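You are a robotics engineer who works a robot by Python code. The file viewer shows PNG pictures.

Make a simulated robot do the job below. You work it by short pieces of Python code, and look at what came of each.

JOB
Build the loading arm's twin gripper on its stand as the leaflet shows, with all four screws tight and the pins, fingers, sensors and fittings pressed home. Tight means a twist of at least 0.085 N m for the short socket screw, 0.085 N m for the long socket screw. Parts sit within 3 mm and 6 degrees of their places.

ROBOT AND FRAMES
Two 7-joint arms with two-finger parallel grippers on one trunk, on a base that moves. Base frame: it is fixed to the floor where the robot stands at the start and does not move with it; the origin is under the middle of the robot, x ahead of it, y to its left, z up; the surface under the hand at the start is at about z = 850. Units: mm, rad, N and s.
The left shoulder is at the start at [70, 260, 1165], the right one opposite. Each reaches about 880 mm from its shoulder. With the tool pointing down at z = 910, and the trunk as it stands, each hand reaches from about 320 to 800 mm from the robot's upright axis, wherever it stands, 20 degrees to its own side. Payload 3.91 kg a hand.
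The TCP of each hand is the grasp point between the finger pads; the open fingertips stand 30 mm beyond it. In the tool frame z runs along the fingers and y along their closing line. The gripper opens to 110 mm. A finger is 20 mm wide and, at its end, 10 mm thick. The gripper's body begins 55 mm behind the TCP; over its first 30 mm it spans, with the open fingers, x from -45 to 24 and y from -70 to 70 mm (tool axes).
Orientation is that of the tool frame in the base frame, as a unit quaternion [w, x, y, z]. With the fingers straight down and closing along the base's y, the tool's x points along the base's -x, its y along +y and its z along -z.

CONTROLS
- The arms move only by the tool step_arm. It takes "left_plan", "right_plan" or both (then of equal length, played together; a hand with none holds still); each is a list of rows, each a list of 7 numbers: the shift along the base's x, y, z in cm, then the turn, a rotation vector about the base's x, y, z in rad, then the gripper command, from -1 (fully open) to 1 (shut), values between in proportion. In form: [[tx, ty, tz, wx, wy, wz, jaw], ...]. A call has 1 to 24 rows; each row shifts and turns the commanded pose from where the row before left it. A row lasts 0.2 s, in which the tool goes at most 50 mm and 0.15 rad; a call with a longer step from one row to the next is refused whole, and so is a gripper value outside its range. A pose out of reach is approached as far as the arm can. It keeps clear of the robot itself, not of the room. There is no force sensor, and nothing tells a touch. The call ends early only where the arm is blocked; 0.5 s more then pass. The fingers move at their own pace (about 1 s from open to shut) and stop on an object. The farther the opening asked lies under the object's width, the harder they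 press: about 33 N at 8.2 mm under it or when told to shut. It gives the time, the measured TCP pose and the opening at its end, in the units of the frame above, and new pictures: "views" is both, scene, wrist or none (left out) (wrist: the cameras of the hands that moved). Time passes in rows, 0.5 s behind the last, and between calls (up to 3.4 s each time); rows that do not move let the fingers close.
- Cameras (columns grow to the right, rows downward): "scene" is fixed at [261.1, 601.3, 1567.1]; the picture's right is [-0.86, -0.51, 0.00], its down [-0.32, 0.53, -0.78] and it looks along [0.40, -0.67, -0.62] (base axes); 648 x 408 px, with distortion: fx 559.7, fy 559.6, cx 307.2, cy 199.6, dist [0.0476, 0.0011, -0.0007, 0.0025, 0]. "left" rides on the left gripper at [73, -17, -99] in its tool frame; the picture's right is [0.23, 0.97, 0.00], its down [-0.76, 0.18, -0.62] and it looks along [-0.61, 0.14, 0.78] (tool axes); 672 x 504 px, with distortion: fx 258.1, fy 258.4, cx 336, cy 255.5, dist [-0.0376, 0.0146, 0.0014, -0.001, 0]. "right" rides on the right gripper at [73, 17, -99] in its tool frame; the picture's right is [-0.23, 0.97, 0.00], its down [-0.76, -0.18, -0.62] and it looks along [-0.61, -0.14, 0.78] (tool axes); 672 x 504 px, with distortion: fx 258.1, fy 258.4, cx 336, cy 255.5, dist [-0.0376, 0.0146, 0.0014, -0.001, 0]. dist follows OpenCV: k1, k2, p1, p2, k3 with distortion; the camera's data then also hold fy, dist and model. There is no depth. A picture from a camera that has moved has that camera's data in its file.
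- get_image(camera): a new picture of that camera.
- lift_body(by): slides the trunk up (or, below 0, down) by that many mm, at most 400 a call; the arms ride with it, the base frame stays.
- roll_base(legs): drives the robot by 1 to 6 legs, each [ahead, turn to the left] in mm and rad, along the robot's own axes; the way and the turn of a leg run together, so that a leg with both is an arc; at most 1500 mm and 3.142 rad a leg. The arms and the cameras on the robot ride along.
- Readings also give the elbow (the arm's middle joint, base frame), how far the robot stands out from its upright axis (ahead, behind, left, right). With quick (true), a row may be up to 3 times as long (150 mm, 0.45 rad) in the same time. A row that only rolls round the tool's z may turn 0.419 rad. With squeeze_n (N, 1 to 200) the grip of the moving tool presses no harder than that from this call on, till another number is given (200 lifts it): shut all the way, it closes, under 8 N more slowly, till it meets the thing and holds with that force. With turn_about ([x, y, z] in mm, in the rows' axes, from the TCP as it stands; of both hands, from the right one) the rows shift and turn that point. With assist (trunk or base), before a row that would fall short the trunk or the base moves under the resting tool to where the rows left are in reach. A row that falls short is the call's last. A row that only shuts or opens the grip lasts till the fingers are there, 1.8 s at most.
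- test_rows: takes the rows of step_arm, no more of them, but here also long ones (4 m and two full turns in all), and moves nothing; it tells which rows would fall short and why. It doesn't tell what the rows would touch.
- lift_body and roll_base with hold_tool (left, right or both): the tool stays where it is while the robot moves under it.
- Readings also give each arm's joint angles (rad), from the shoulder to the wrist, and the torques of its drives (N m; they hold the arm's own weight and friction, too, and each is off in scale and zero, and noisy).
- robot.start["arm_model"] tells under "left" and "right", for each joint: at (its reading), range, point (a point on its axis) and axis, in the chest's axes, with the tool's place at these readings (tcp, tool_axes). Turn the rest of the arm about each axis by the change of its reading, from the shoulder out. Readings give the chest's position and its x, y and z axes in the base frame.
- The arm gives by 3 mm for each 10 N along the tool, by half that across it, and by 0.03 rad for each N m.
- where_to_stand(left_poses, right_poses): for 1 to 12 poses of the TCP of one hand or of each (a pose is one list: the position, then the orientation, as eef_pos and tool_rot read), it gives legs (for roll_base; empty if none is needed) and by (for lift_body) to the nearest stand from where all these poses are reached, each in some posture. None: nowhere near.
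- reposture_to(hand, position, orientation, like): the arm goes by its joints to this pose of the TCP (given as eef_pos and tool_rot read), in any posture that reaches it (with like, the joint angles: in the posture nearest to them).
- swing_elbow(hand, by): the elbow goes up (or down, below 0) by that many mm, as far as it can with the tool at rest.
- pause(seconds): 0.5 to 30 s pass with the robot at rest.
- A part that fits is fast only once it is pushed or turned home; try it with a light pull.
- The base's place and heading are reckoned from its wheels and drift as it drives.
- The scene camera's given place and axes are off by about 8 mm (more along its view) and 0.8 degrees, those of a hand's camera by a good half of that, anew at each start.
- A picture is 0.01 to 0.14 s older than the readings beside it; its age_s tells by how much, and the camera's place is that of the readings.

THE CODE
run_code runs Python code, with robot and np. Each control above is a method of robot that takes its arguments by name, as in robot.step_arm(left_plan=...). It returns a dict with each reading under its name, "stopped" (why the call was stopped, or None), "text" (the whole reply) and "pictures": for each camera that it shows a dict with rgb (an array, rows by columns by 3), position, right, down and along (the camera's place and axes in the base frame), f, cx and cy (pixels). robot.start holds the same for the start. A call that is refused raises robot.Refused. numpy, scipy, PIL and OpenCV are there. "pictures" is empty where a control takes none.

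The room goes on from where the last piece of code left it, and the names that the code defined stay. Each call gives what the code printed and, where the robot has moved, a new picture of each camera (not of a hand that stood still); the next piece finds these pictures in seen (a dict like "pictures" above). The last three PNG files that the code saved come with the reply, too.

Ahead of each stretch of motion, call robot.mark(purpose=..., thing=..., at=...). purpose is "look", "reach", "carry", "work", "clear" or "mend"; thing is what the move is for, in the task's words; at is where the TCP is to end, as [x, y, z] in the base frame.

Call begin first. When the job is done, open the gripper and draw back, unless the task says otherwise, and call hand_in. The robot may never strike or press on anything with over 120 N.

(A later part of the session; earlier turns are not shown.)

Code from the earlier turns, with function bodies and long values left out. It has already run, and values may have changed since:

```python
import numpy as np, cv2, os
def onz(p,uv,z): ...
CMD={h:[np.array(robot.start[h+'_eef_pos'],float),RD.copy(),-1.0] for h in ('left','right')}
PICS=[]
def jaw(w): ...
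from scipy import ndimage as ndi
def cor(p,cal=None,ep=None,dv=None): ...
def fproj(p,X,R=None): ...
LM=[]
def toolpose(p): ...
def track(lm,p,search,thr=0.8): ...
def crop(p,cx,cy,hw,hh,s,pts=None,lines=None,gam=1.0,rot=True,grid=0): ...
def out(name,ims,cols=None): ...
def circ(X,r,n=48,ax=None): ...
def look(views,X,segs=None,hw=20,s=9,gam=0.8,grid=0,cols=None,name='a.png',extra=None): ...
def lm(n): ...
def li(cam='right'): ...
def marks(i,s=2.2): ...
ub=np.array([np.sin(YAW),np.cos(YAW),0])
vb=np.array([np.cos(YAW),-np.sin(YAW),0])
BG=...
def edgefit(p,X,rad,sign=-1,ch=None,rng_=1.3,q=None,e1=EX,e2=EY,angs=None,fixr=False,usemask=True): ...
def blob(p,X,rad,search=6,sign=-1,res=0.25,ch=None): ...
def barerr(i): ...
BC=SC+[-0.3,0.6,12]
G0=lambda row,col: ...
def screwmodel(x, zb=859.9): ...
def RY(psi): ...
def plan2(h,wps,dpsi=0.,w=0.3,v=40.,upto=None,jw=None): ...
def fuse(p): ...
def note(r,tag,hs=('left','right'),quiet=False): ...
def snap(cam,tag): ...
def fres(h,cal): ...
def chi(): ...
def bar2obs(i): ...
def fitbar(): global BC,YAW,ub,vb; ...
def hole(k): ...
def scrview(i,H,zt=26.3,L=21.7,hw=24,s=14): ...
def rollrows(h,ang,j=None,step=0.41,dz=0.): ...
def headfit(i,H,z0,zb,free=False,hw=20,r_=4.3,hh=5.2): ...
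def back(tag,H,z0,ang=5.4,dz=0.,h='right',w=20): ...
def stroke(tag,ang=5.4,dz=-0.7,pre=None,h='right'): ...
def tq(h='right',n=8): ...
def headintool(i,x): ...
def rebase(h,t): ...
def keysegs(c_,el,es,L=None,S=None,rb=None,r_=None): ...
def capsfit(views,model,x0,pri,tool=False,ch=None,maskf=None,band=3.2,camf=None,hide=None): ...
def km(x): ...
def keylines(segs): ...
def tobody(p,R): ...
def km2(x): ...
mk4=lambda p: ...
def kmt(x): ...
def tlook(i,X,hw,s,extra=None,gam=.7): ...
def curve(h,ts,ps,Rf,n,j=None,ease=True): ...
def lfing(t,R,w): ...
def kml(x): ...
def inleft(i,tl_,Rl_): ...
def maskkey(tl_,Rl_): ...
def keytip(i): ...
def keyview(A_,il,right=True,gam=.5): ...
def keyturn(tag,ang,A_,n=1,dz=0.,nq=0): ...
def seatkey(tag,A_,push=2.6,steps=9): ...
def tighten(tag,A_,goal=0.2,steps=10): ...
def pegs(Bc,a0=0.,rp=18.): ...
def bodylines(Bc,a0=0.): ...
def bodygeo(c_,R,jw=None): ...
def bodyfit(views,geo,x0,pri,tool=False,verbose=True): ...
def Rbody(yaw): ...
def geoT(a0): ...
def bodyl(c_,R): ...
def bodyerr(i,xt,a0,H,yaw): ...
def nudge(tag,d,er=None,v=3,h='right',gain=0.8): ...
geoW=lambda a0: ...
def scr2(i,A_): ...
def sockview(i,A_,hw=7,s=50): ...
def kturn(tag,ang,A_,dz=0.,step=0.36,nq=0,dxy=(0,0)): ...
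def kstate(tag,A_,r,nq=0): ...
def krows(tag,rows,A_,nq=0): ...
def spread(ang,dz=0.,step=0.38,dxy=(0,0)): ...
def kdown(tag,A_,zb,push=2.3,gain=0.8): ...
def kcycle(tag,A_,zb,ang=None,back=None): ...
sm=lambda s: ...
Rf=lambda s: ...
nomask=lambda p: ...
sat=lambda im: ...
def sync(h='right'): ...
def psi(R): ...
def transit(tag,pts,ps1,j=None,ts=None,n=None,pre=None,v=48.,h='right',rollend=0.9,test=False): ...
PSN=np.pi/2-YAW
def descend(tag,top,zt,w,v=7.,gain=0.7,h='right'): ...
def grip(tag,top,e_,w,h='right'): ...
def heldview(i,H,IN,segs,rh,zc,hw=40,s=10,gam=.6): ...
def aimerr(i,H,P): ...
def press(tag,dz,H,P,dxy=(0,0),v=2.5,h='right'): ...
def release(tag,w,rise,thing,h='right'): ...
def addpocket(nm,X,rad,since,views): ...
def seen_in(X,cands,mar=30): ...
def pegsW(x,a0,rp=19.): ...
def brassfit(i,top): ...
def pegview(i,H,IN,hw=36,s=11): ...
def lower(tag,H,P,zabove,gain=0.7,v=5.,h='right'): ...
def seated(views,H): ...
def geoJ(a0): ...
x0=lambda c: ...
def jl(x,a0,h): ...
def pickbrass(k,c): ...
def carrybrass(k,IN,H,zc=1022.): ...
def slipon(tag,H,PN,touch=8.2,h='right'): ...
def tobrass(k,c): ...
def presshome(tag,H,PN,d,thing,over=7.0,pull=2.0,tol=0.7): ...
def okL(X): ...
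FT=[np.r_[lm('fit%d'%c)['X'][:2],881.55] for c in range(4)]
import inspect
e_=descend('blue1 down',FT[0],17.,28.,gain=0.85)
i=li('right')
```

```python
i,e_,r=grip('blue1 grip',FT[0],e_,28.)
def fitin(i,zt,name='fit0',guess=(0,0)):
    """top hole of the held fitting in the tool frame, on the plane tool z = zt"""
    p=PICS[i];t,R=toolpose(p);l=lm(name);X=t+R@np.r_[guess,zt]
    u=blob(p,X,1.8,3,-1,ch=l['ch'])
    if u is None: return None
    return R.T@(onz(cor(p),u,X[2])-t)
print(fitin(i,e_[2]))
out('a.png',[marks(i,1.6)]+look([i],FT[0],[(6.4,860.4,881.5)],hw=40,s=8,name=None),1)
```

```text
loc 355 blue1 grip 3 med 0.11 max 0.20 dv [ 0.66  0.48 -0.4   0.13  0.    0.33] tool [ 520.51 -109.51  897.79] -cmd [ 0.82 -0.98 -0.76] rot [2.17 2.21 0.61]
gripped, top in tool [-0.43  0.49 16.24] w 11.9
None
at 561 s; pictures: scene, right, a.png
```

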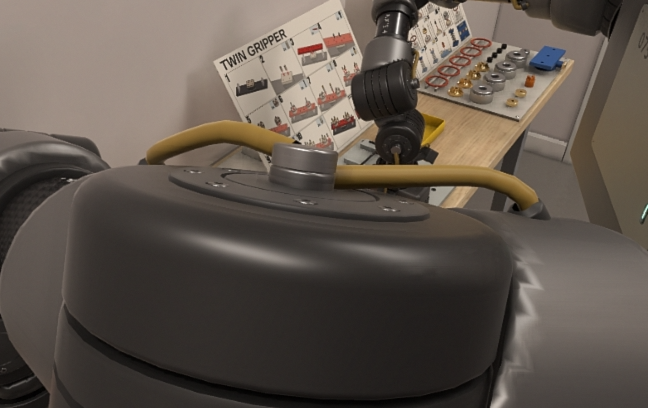

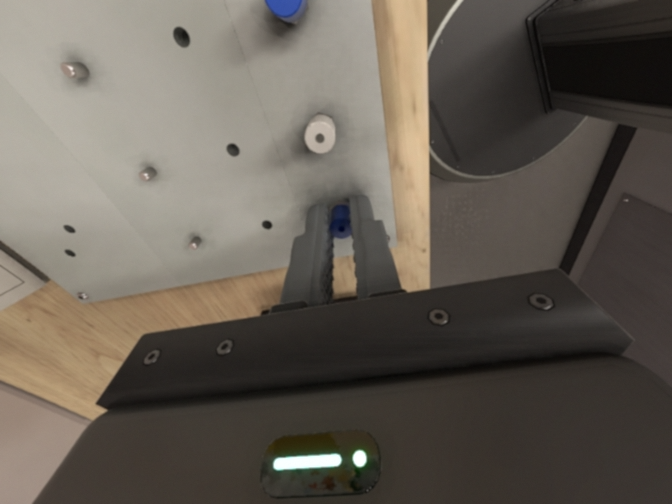

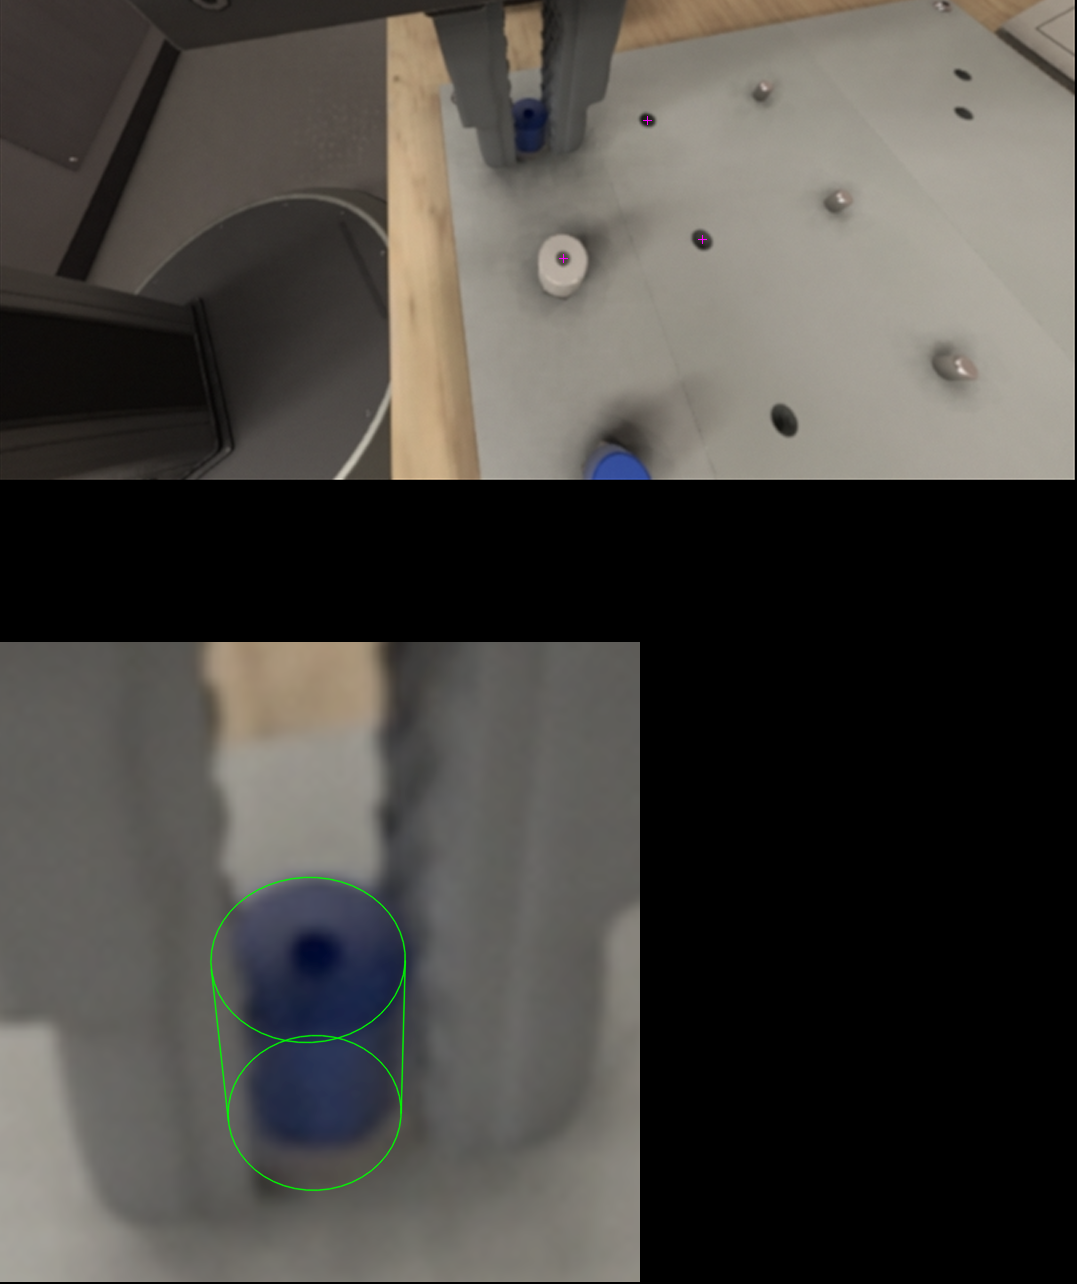

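```python
def darkspot(p,u0,ch,rad=2.6,search=3):
    img=ch(p['rgb'].astype(np.float32));x0,y0=int(round(u0[0]))-12,int(round(u0[1]))-12
    sub=ndi.zoom(img[y0:y0+25,x0:x0+25],10,order=3,grid_mode=True,mode='nearest')
    resp=ndi.gaussian_laplace(sub,rad*10/1.414);yy,xx=np.mgrid[:250,:250];X=(xx+.5)/10-.5+x0;Y=(yy+.5)/10-.5+y0
    resp[np.hypot(X-u0[0],Y-u0[1])>search]=-1e9;k=np.unravel_index(resp.argmax(),resp.shape);return np.array([X[k],Y[k]])
def fitin(i,zt,guess=(0,0),ch=lambda a:a[...,2]+a[...,1]):
    p=PICS[i];t,R=toolpose(p);X=t+R@np.r_[guess,zt];q=cor(p)
    u=darkspot(p,fproj(q,X)[0],ch);return R.T@(onz(q,u,X[2])-t),u
print(fitin(354,16.43),fitin(355,16.24))
for l in LM:
    if l.get('until',1e9)>352 and 'sd' in l and l['X'][1]>-100: print(l.get('name'),l['X'].round(1),l.get('rad'),'T' in l,len(l['obs']),max(l['obs']) if l['obs'] else None)
print(BC,ub,vb,BG)
```

```text
(array([-0.53,  0.55, 16.43]), array([342.15, 228.05])) (array([-0.92,  0.03, 16.24]), array([341.35, 229.05]))
bs_nl [498.8 -80.5 860.6] None True 39 244
None [513.1  49.3 849.6] None True 149 353
None [817.1 -15.8 849.6] None True 75 349
None [507.   96.5 849.6] None True 159 353
None [510.  166.1 849.6] None True 180 353
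None [822.8  68.3 849.6] None True 107 349
None [513.1 128.9 849.6] None True 181 353
None [525.  187.2 849.6] None True 165 353
None [512.9 204.3 849.6] None True 151 353
None [838.9  65.4 849.6] None True 90 349
None [523.9 270.9 849.6] None True 110 353
None [805.2  -7.  849.6] None True 85 349
None [510.1  82.6 849.6] None True 171 353
None [502.1 139.9 849.6] None True 178 353
None [841.1  19.3 849.6] None True 66 349
None [511.1  19.9 849.6] None True 141 349
None [529.9 224.5 849.6] None True 146 353
None [511.6  48.1 849.6] None True 155 353
None [816.8 -15.  849.6] None True 82 349
None [507.6  99.4 849.6] None True 191 353
None [492.5  96.3 849.5] None True 98 353
None [838.8  64.1 849.6] None True 94 349
None [822.9  69.9 849.6] None True 114 349
None [805.9  -8.2 849.6] None True 96 349
None [514.6  84.3 849.7] None True 194 353
None [839.3  64.1 849.6] None True 86 349
BfarL [613.  251.8 907.7] 3.9 False 69 353
BnearL [581.1 254.6 907.7] 3.9 False 80 353
BfarR [589.4 -11.1 907.7] 3.9 False 91 349
BnearR [557.6  -8.3 907.7] 3.9 False 91 349
None [771.5 205.5 849.6] None True 18 319
None [793.5 179.7 849.6] None True 18 319
None [668.2 221.6 849.6] None True 14 353
None [685.3 221.7 849.6] None True 16 353
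None [685.3 238.6 849.6] None True 13 353
None [685.5 256.1 849.6] None True 11 353
None [702.4 221.7 849.6] None True 16 353
None [702.3 272.7 849.6] None True 8 353
None [719.5 255.7 849.6] None True 8 309
None [719.5 272.6 849.6] None True 11 353
None [719.4 289.5 849.6] None True 8 302
None [736.4 255.6 849.6] None True 15 353
None [736.8 272.6 849.5] None True 10 309
None [736.5 289.5 849.6] None True 9 309
None [753.4 221.  849.6] None True 13 319
None [753.5 238.6 849.5] None True 17 319
None [753.4 255.7 849.6] None True 15 319
None [753.5 272.5 849.6] None True 10 319
None [753.3 289.4 849.6] None True 10 314
None [770.3 238.4 849.6] None True 18 319
None [770.5 255.7 849.6] None True 8 314
None [770.4 272.4 849.6] None True 12 314
None [770.4 289.4 849.6] None True 8 319
None [520.  205.1 849.6] None True 21 353
None [520.  243.6 849.6] None True 19 353
None [520.1 258.3 849.6] None True 19 353
None [520.1 289.3 849.6] None True 8 319
None [535.1 243.1 849.5] None True 13 353
None [535.2 258.  849.6] None True 7 297
None [535.1 289.8 849.6] None True 8 319
[585.27 121.48 907.78] [0.09 1.   0.  ] [ 1.   -0.09  0.  ] {'farL': (16, 132), 'nearL': (-16, 132), 'dLo': (0, 100), 'cL': (0, 84), 'dLn': (-16, 84), 'sL': (0, 40), 'pL': (15, 14), 'pR': (15, -14), 'kL': (-14, 21), 'kR': (-14, -21), 'sR': (0, -40), 'cR': (0, -84), 'dRf': (16, -84), 'dRo': (0, -100), 'farR': (16, -132), 'nearR': (-16, -132)}
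at 561 s; pictures: none, as the robot has not moved
```

```python
lm('fit0')['until']=354
ZT=16.24;PN=np.array([-0.7,0.03,ZT+21.1]);H=lm('BnearR')['X'].copy()
t,R=sync()
tgt=H+[0,0,22.]-RY(PSN)@PN
robot.mark(purpose='carry',thing='first blue fitting',at=[float(x) for x in H-RY(PSN)@PN])
up=[[0,0,.4,0,0,0,1.],[0,0,1.2,0,0,0,1.]]
i,r=transit('blue1 carry',[[524,-100,948],[545,-42,973],tgt],PSN,pre=up,v=32.)
print(r['right_width'],fitin(i,ZT));d,t,R=aimerr(i,H,PN)
SG=[(6.4,ZT),(6.4,ZT+21.1),(3.7,ZT+29.1)]
out('a.png',[marks(i,1.4)]+[np.hstack(heldview(i,H,PN,SG,4.0,40,hw=36,s=7))],1)
```

```text
right max step 3.15 0.0
blue1 carry right cmd [557.6  -9.  967. ] d [-1.1  2.1  1. ] dr(mrad) [ 0.  3. -1.] w 11.9 q [ 1.65  0.41 -2.01  2.08 -1.18 -0.12  2.05] camd [0.21 1.26 1.3 ]
loc 356 blue1 carry 12 med 0.06 max 0.20 dv [ 0.66  0.06 -0.17 -0.05 -0.92  0.76] tool [556.93  -8.46 968.  ] -cmd [-0.65  0.49  0.99] rot [ 0.29  1.13 -2.52]
11.9 (array([-0.88,  0.15, 16.24]), array([341.55, 228.95]))
  to go [  0.69  -0.5  -22.99] tilt [-1.1  0.3]
at 563 s; pictures: scene, right, a.png
```

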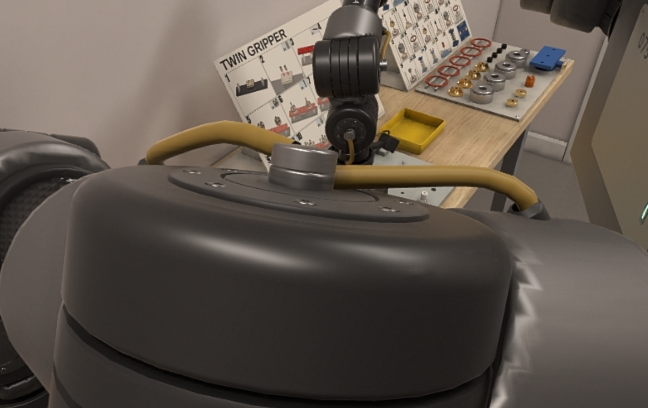

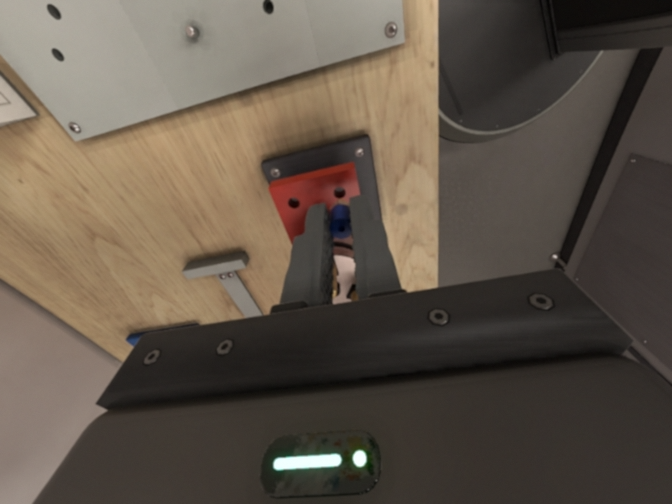

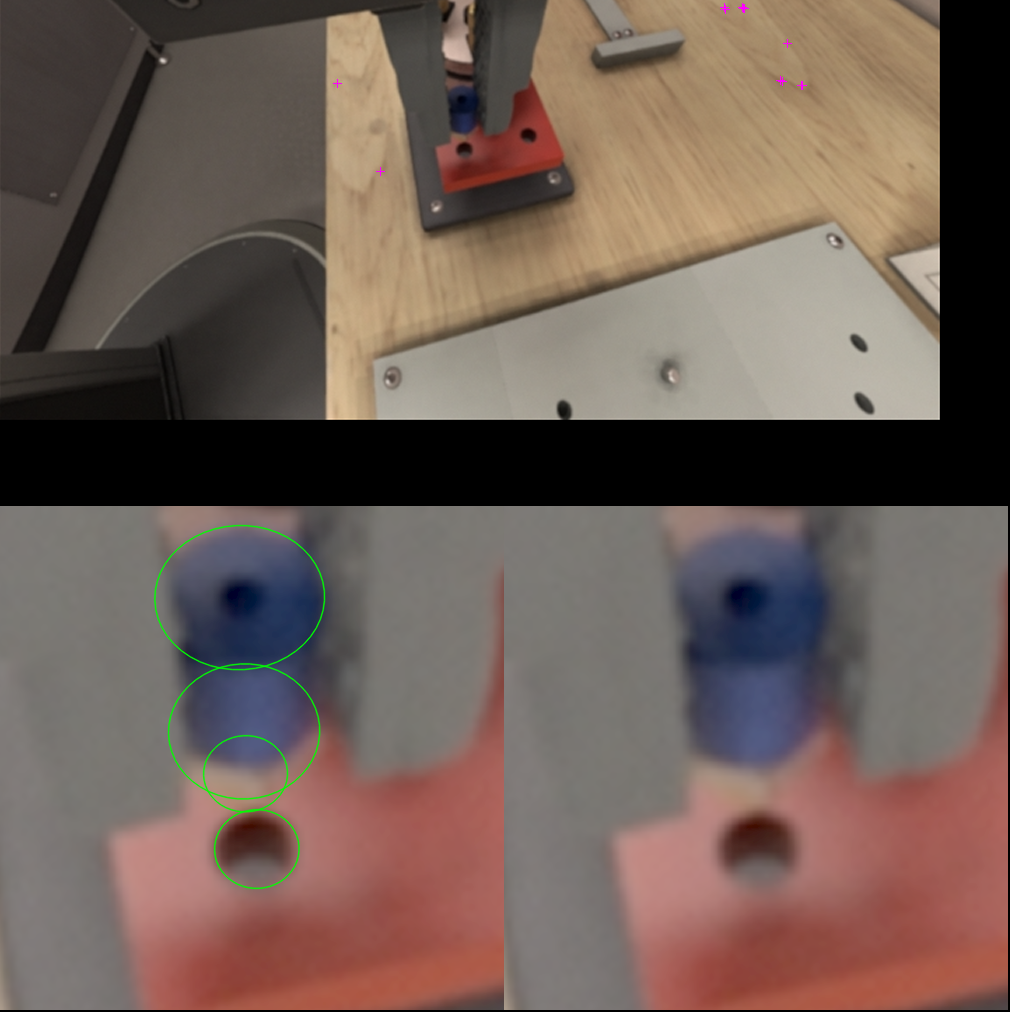

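```python
import types
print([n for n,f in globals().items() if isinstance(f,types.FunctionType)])
p=PICS[356]
for n in ['BnearR','BfarR']:
    l=lm(n);print(n,l['X'],edgefit(p,l['X'],3.9,-1,l['ch'],usemask=False))
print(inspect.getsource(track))
out('a.png',look([356],(lm('BnearR')['X']+lm('BfarR')['X'])/2,None,hw=42,s=12,name=None,extra=[circ(lm(n)['X'],3.9) for n in ['BnearR','BfarR']]))
```

```text
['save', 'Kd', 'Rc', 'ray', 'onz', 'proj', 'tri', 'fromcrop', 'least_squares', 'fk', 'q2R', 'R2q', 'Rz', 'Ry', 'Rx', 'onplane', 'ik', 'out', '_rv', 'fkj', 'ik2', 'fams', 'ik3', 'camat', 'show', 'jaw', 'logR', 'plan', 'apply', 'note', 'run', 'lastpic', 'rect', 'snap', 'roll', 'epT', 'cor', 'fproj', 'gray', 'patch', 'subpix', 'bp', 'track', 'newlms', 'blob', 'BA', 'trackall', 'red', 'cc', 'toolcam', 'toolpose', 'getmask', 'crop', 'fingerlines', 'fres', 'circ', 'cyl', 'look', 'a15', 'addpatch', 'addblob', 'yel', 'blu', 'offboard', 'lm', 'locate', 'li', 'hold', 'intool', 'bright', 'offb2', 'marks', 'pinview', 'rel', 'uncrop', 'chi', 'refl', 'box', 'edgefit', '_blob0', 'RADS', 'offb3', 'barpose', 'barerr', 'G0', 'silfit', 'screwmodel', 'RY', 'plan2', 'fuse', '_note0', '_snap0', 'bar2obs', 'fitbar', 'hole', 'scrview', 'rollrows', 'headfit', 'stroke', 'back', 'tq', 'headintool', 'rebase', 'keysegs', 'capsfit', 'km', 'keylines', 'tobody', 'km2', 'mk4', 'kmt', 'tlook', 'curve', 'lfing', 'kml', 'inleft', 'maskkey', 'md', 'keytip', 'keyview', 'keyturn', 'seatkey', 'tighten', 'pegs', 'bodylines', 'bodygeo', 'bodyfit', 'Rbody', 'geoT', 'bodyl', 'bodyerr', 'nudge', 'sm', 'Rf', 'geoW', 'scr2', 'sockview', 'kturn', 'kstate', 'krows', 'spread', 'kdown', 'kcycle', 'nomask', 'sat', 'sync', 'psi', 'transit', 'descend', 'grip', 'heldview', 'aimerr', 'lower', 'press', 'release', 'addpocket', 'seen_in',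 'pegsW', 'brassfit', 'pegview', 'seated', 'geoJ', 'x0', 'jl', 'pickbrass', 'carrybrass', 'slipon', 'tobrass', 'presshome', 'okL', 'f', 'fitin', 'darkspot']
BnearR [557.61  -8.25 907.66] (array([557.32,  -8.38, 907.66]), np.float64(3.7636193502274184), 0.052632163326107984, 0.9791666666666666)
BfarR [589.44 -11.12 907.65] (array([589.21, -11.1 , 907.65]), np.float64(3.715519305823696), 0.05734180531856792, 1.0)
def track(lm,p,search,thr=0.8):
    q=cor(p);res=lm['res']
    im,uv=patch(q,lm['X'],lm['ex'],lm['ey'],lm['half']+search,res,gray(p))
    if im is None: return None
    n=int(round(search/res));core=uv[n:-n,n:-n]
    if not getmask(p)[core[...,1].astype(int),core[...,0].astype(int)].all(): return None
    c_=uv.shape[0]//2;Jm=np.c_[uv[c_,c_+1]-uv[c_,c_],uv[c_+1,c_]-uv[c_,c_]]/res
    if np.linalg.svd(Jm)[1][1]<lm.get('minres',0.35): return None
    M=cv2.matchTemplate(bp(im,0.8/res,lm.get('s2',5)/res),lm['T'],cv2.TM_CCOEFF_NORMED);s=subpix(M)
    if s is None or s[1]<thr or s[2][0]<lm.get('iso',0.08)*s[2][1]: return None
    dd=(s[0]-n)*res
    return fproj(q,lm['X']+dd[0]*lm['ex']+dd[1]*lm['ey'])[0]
at 563 s; pictures: a.png
```

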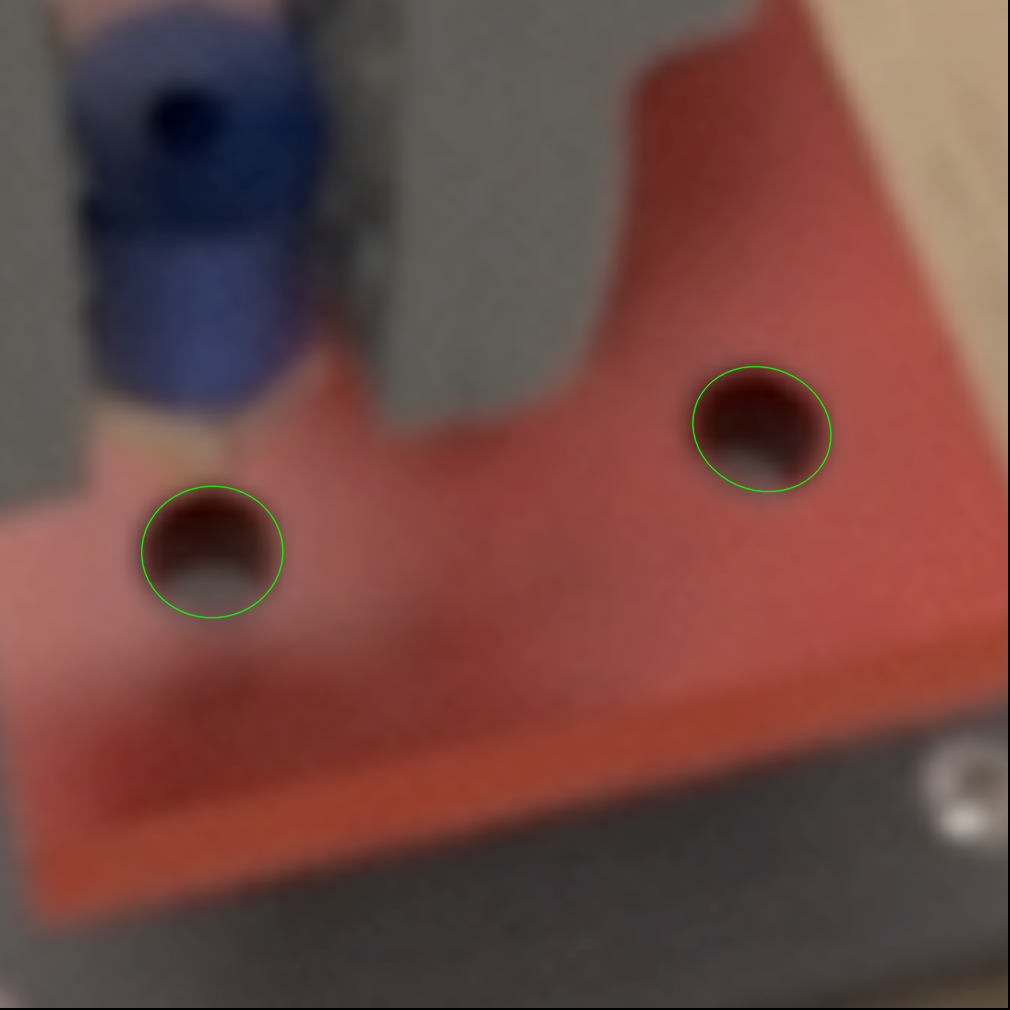

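```python
def holeoff(i,names):
    o=[]
    for n in names:
        l=lm(n);f_=edgefit(PICS[i],l['X'],3.8,-1,l['ch'],usemask=False)
        if f_ is not None and f_[3]>0.8 and abs(f_[1]-3.75)<0.3: o.append(f_[0]-l['X'])
    print('  hole offsets',[x.round(2) for x in o]);return np.mean(o,0) if o else None
H=lm('BnearR')['X']+[-0.26,-0.05,0];lm('BnearR')['until']=356
i,d,r=lower('blue1 d',H,PN,10.6,gain=0.7,v=4.0)
holeoff(i,['BfarR']);print(fitin(i,ZT))
out('a.png',[marks(i,1.4)]+[np.hstack(heldview(i,H,PN,SG,3.75,40,hw=36,s=7))],1)
```

```text
blue1 d n 10 to go [ 0.28  0.96 -9.98] t-cmd [-0.77 -0.64  0.38] tilt [-2.1  0.6] tq [20.91, 3.34, 6.26, 0.87] 11.9 
  hole offsets [array([-0.25,  0.12,  0.  ])]
(array([-0.93,  0.08, 16.24]), array([341.45, 229.05]))
at 564 s; pictures: scene, right, a.png
```

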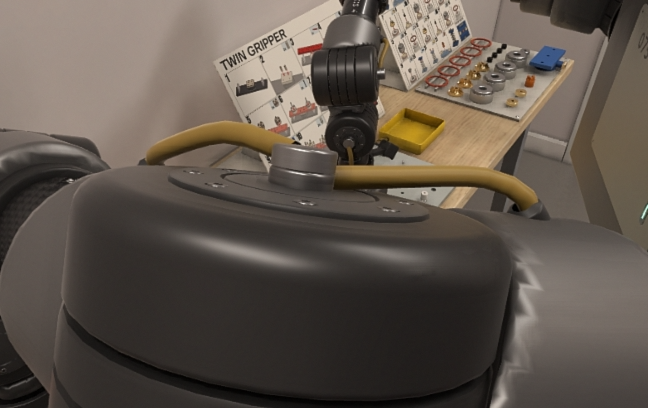

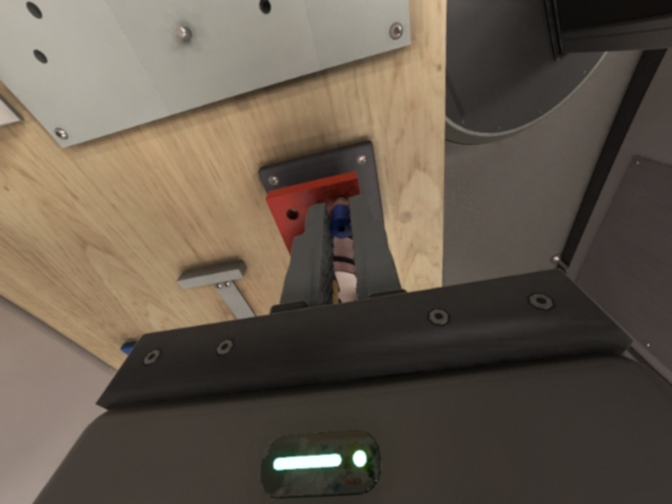

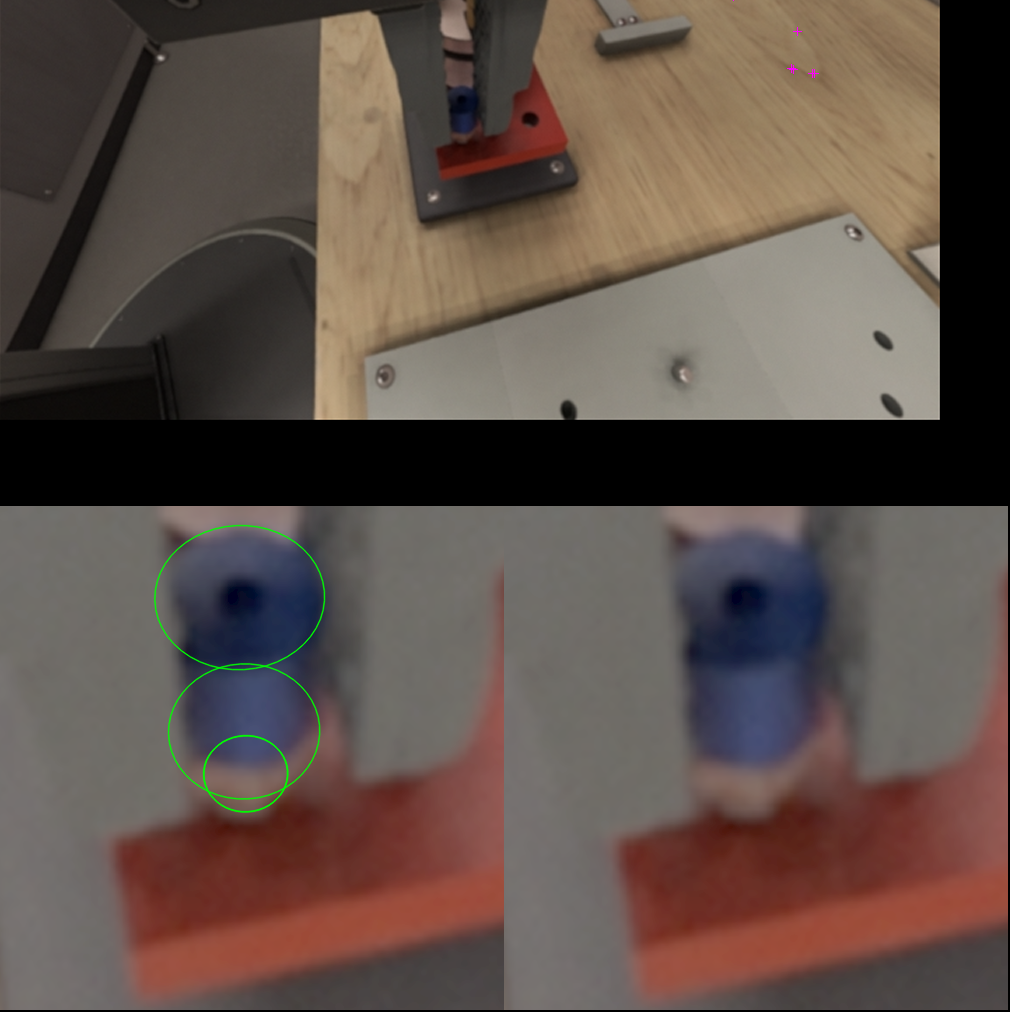

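```python
H=lm('BnearR')['X']+[-0.25,0.1,0];PN=np.array([-0.55,0.05,ZT+21.1])
i,d,r=lower('blue1 e',H,PN,5.5,gain=0.65,v=1.7)
holeoff(i,['BfarR']);print(fitin(i,ZT))
out('a.png',[marks(i,1.4)]+[np.hstack(heldview(i,H,PN,SG,3.75,40,hw=36,s=7))],1)
```

```text
blue1 e n 11 to go [-0.35 -0.45 -6.01] t-cmd [-0.35  0.24  0.89] tilt [-0.7  0.7] tq [20.9, 3.54, 6.13, 1.06] 11.9 
  hole offsets [array([-0.36,  0.19,  0.  ])]
(array([-0.87,  0.1 , 16.24]), array([341.45, 228.95]))
at 565 s; pictures: scene, right, a.png
```

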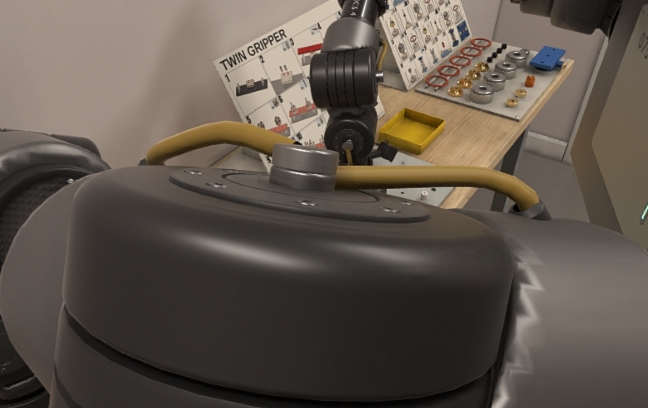

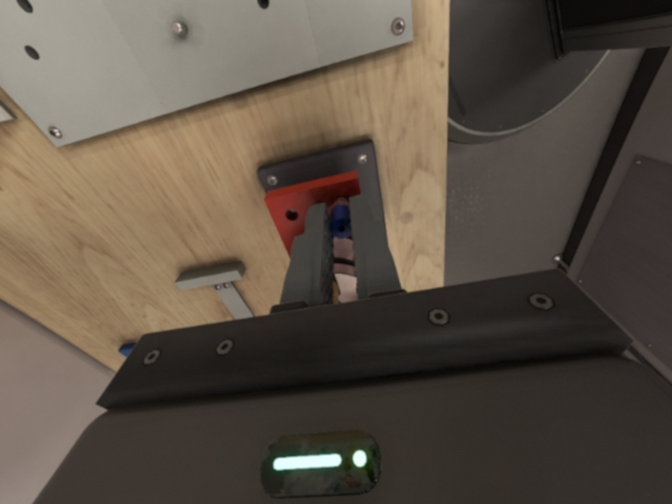

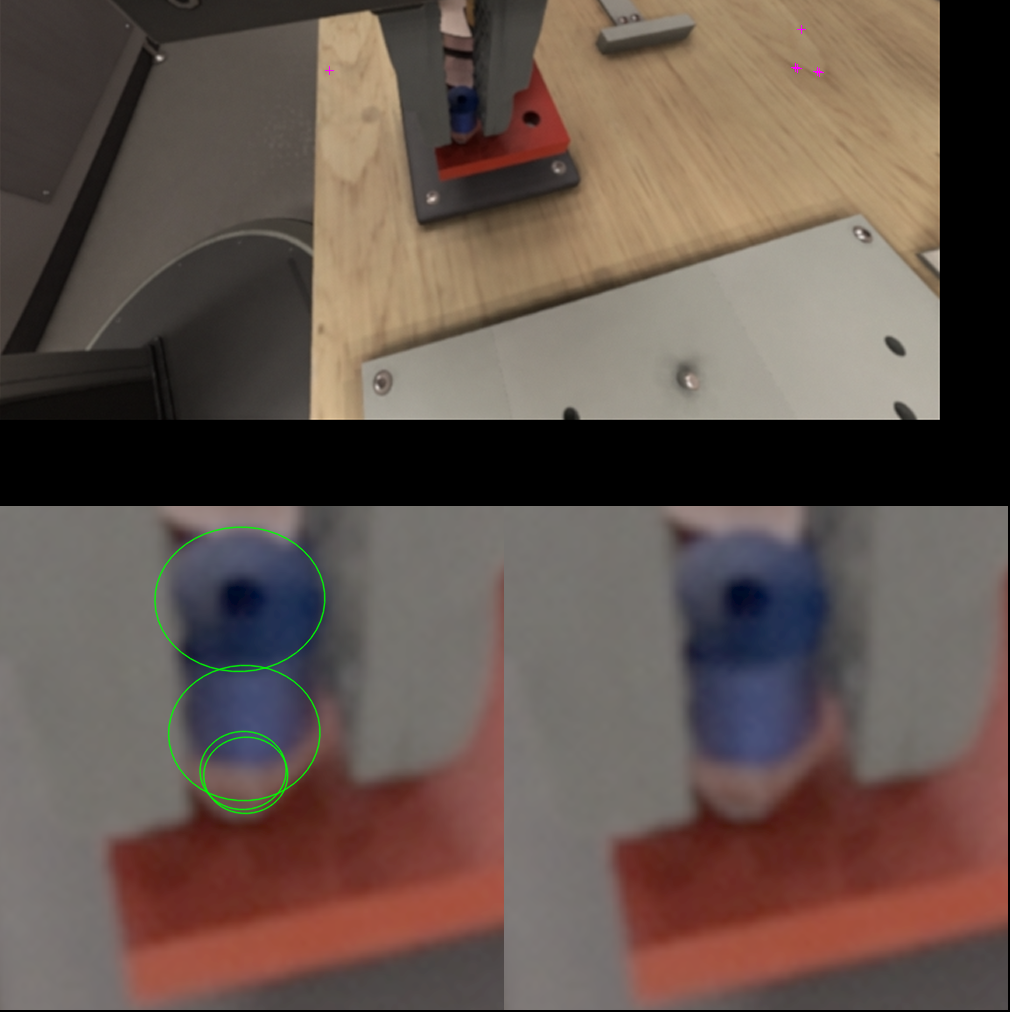

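```python
i,d,r=press('blue1 f',-4.0,H,PN,dxy=(-0.2,-0.1),v=2.0)
holeoff(i,['BfarR']);print(fitin(i,ZT))
out('a.png',[np.hstack(heldview(i,H,PN,SG,3.75,40,hw=36,s=7))],1)
```

```text
blue1 f n 10 to go [-0.23 -0.38 -2.08] t-cmd [-0.25  0.25  0.96] tilt [-1.4  1.4] tq [20.99, 3.33, 5.95, 0.97] 11.9 
  hole offsets [array([-0.3 ,  0.16,  0.  ])]
(array([-0.86,  0.05, 16.24]), array([341.35, 228.95]))
at 566 s; pictures: scene, right, a.png
```

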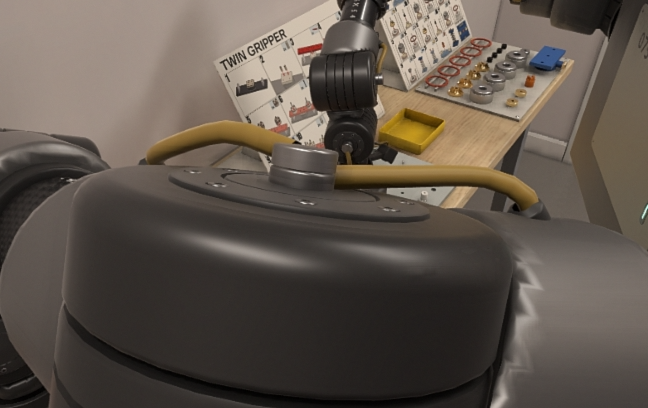

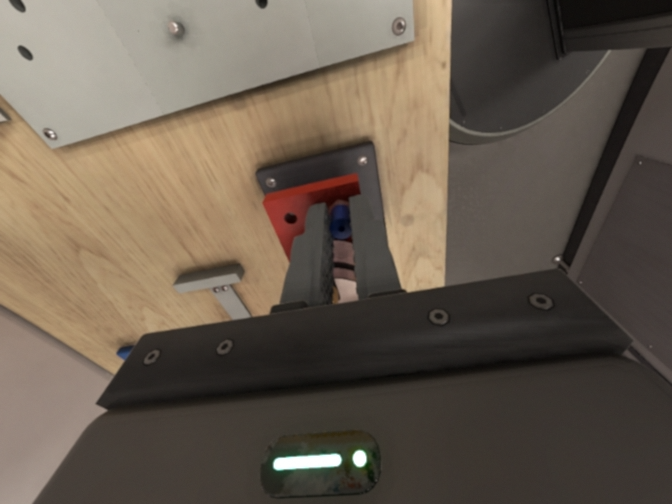

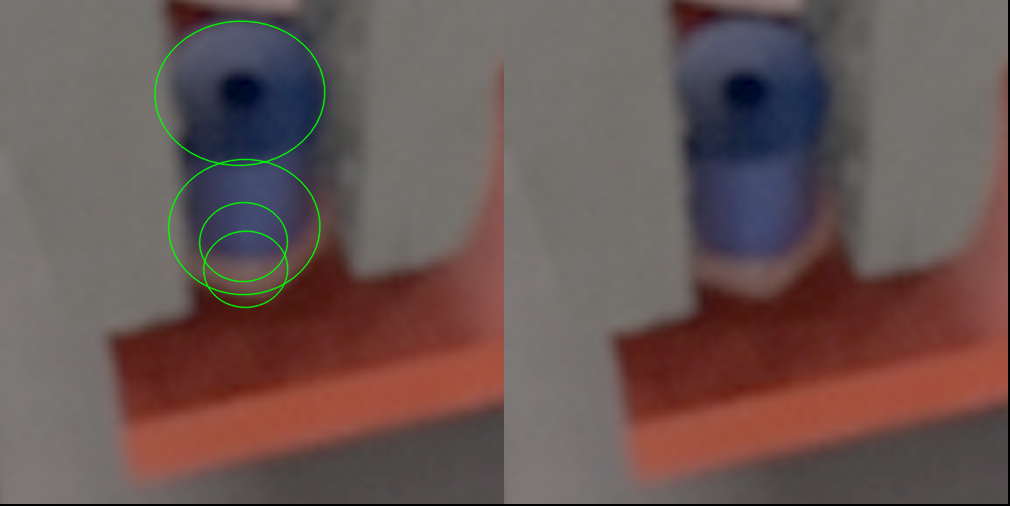

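```python
i,d,ok=presshome('blue1 ',H,PN,d,'first blue fitting',over=7.5,pull=2.0)
for k in (i-1,i): holeoff(k,['BfarR']);print(fitin(k,ZT))
out('a.png',[np.hstack(heldview(k,H,PN,SG[:2],3.75,40,hw=36,s=7)) for k in (i-1,i)],1)
```

```text
blue1 p n 10 to go [ 0.48  0.09 -0.12] t-cmd [-1.13 -0.24  8.57] tilt [3.2 1.9] tq [14.0, 2.25, 2.72, 0.81] 11.9 
blue1 t n 10 to go [ 0.47 -0.2   0.11] t-cmd [-1.    0.06 -1.27] tilt [-0.   1.7] tq [23.54, 3.82, 7.47, 1.56] 11.9 
holds
  hole offsets [array([-0.49,  0.14,  0.  ])]
(array([-0.86,  0.05, 16.24]), array([341.35, 228.95]))
  hole offsets [array([-0.52,  0.27,  0.  ])]
(array([-0.98,  0.02, 16.24]), array([341.35, 229.15]))
at 568 s; pictures: scene, a.png
```

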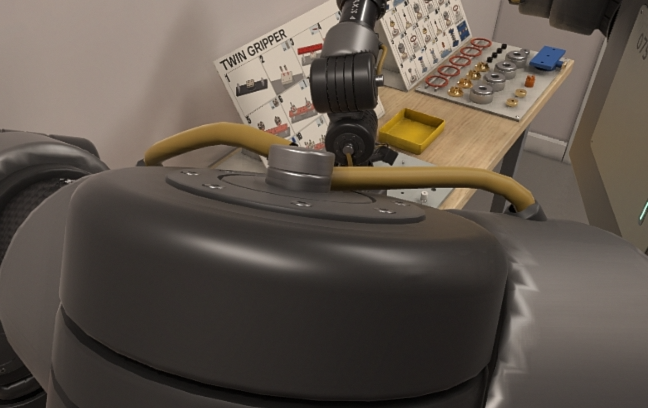

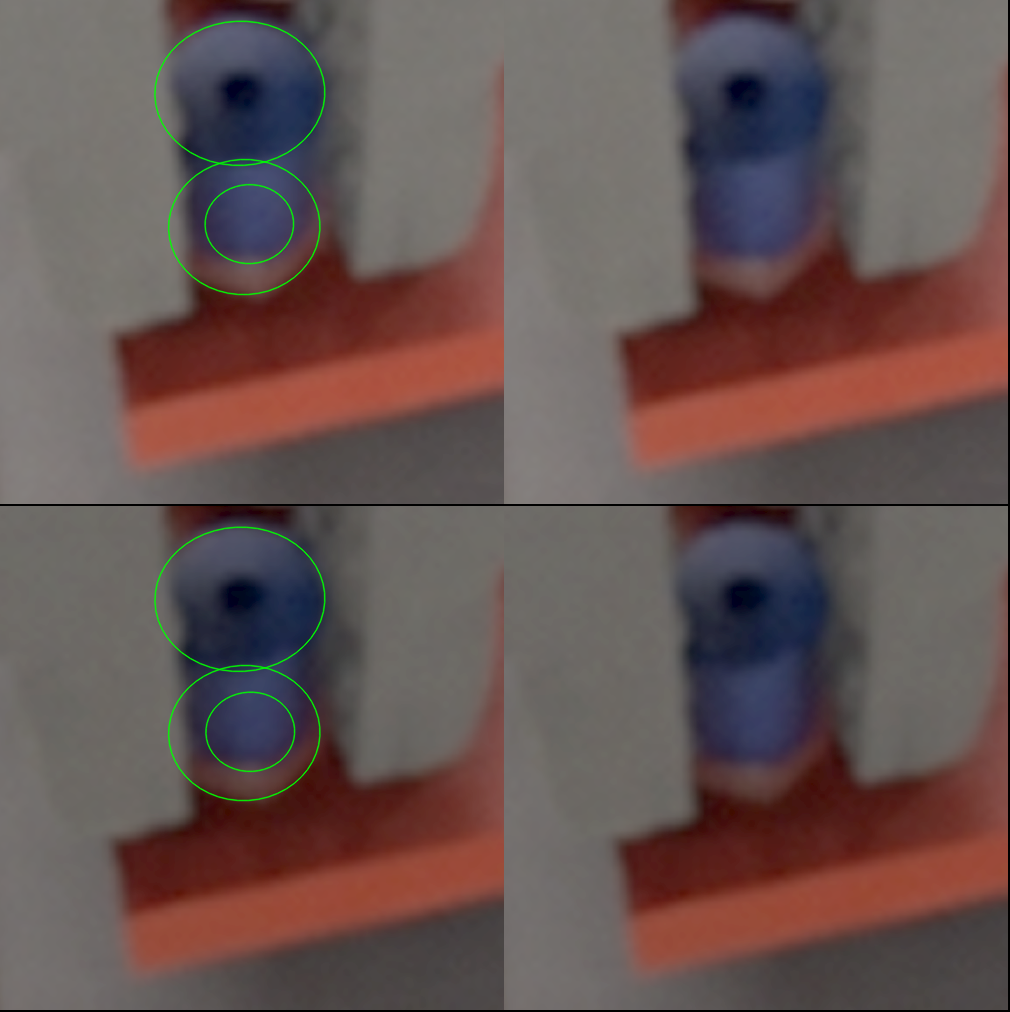

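```python
i,r=release('blue1 off',22.,20.,'first blue fitting')
i0=i;o=holeoff(i,['BfarR'])
p=PICS[i];X=lm('BnearR')['X']+o+[0,0,21.1];u=darkspot(p,fproj(cor(p),X)[0],lambda a:a[...,2]+a[...,1]);print('top seen at',onz(cor(p),u,X[2])-X)
t,R=sync()
robot.mark(purpose='reach',thing='second blue fitting',at=[511.8,-200.6,898.5])
i,r=transit('to blue2',[[548,-45,968],[518,-170,945],FT[2]+[0,0,44.]],PSN,j=jaw(28.),v=40.)
t,R=toolpose(PICS[i]);print('top in tool',R.T@(FT[2]-t))
out('a.png',look([i0],X-[0,0,21.1],[(6.4,907.66,928.76)],hw=45,s=6,name=None)+[marks(i,1.3)],1)
```

```text
loc 362 blue1 off 11 med 0.06 max 0.09 dv [ 0.72  0.6   0.56  1.09 -1.62  0.52] tool [557.24  -8.72 967.19] -cmd [-0.65 -0.1   1.03] rot [ 2.11 -1.72 -2.05]
  hole offsets [array([-0.53, -0.2 ,  0.  ])]
top seen at [-0.02  0.53  0.  ]
right max step 3.91 0.0
to blue2 right cmd [ 511.8 -200.6  925.6] d [-1.3 -1.   0.4] dr(mrad) [-4. -1.  1.] w 27.6 q [ 1.54  0.94 -2.17  2.36 -1.12 -0.44  1.75] camd [ 0.2   0.54 -0.65]
loc 363 to blue2 7 med 0.10 max 0.13 dv [ 2.01  0.8  -0.68  0.21 -0.18  1.43] tool [ 511.86 -201.2   924.71] -cmd [ 0.07 -0.57 -0.84] rot [-2.94 -2.71  0.11]
top in tool [-0.68  0.25 43.16]
at 572 s; pictures: scene, right, a.png
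```

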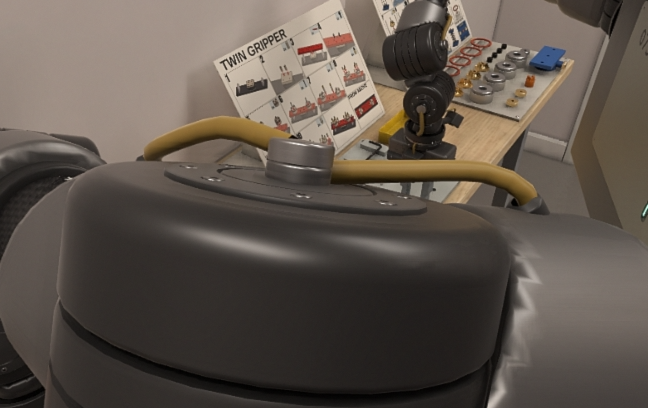

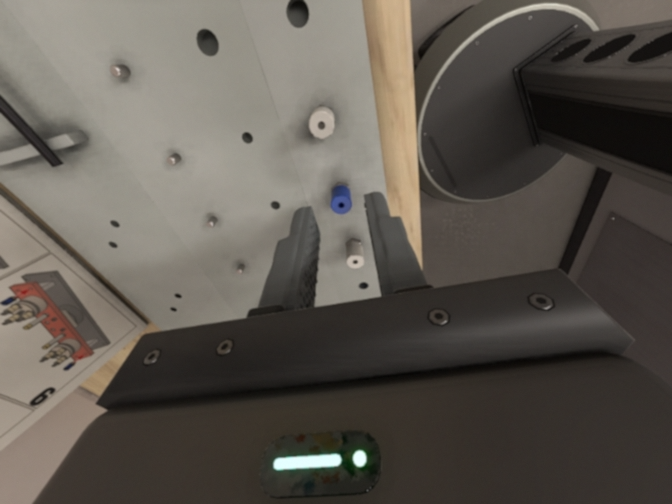

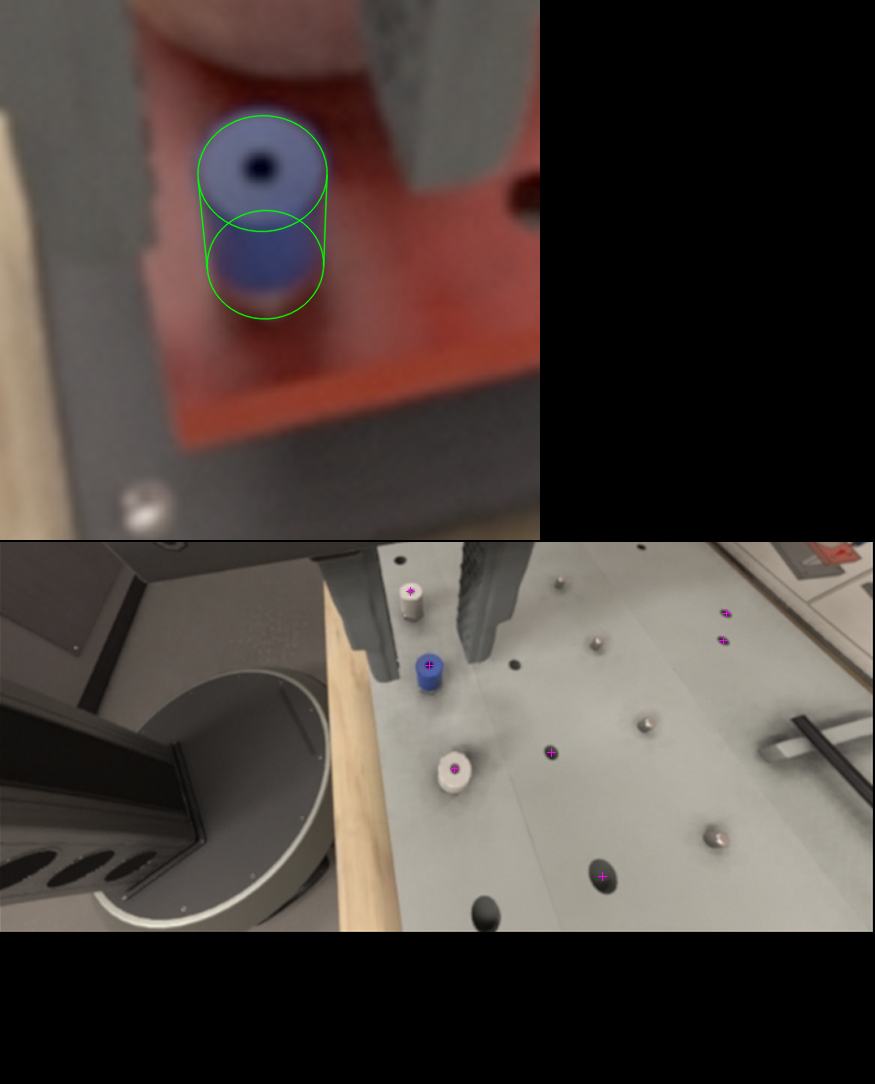

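```python
e_=descend('blue2 down',FT[2],17.,28.,gain=0.6)
if abs(e_[0])<2.5 and abs(e_[1])<2.5:
    i,e_,r=grip('blue2 grip',FT[2],e_,28.)
    print(fitin(i,e_[2],e_[:2]))
i=li('right');out('a.png',[marks(i,1.4)]+look([i],FT[2],[(6.4,860.4,881.5)],hw=40,s=7,name=None),1)
```

```text
loc 364 blue2 down 6 med 0.06 max 0.14 dv [ 1.25  0.53 -0.61  0.24  0.17  0.74] tool [ 511.83 -200.02  897.89] -cmd [ 0.08  0.27 -1.5 ] rot [-6.67 -4.07  0.08]
top in tool [ 0.54  0.03 16.34]
loc 365 blue2 grip 4 med 0.03 max 0.09 dv [ 1.02  0.37  0.05  0.2  -0.42  0.17] tool [ 512.23 -200.04  897.71] -cmd [ 0.48  0.25 -1.68] rot [1.48 0.23 0.05]
gripped, top in tool [ 0.68  0.35 16.16] w 11.7
(array([ 0.46,  0.07, 16.16]), array([340.85, 226.95]))
at 574 s; pictures: scene, right, a.png
```

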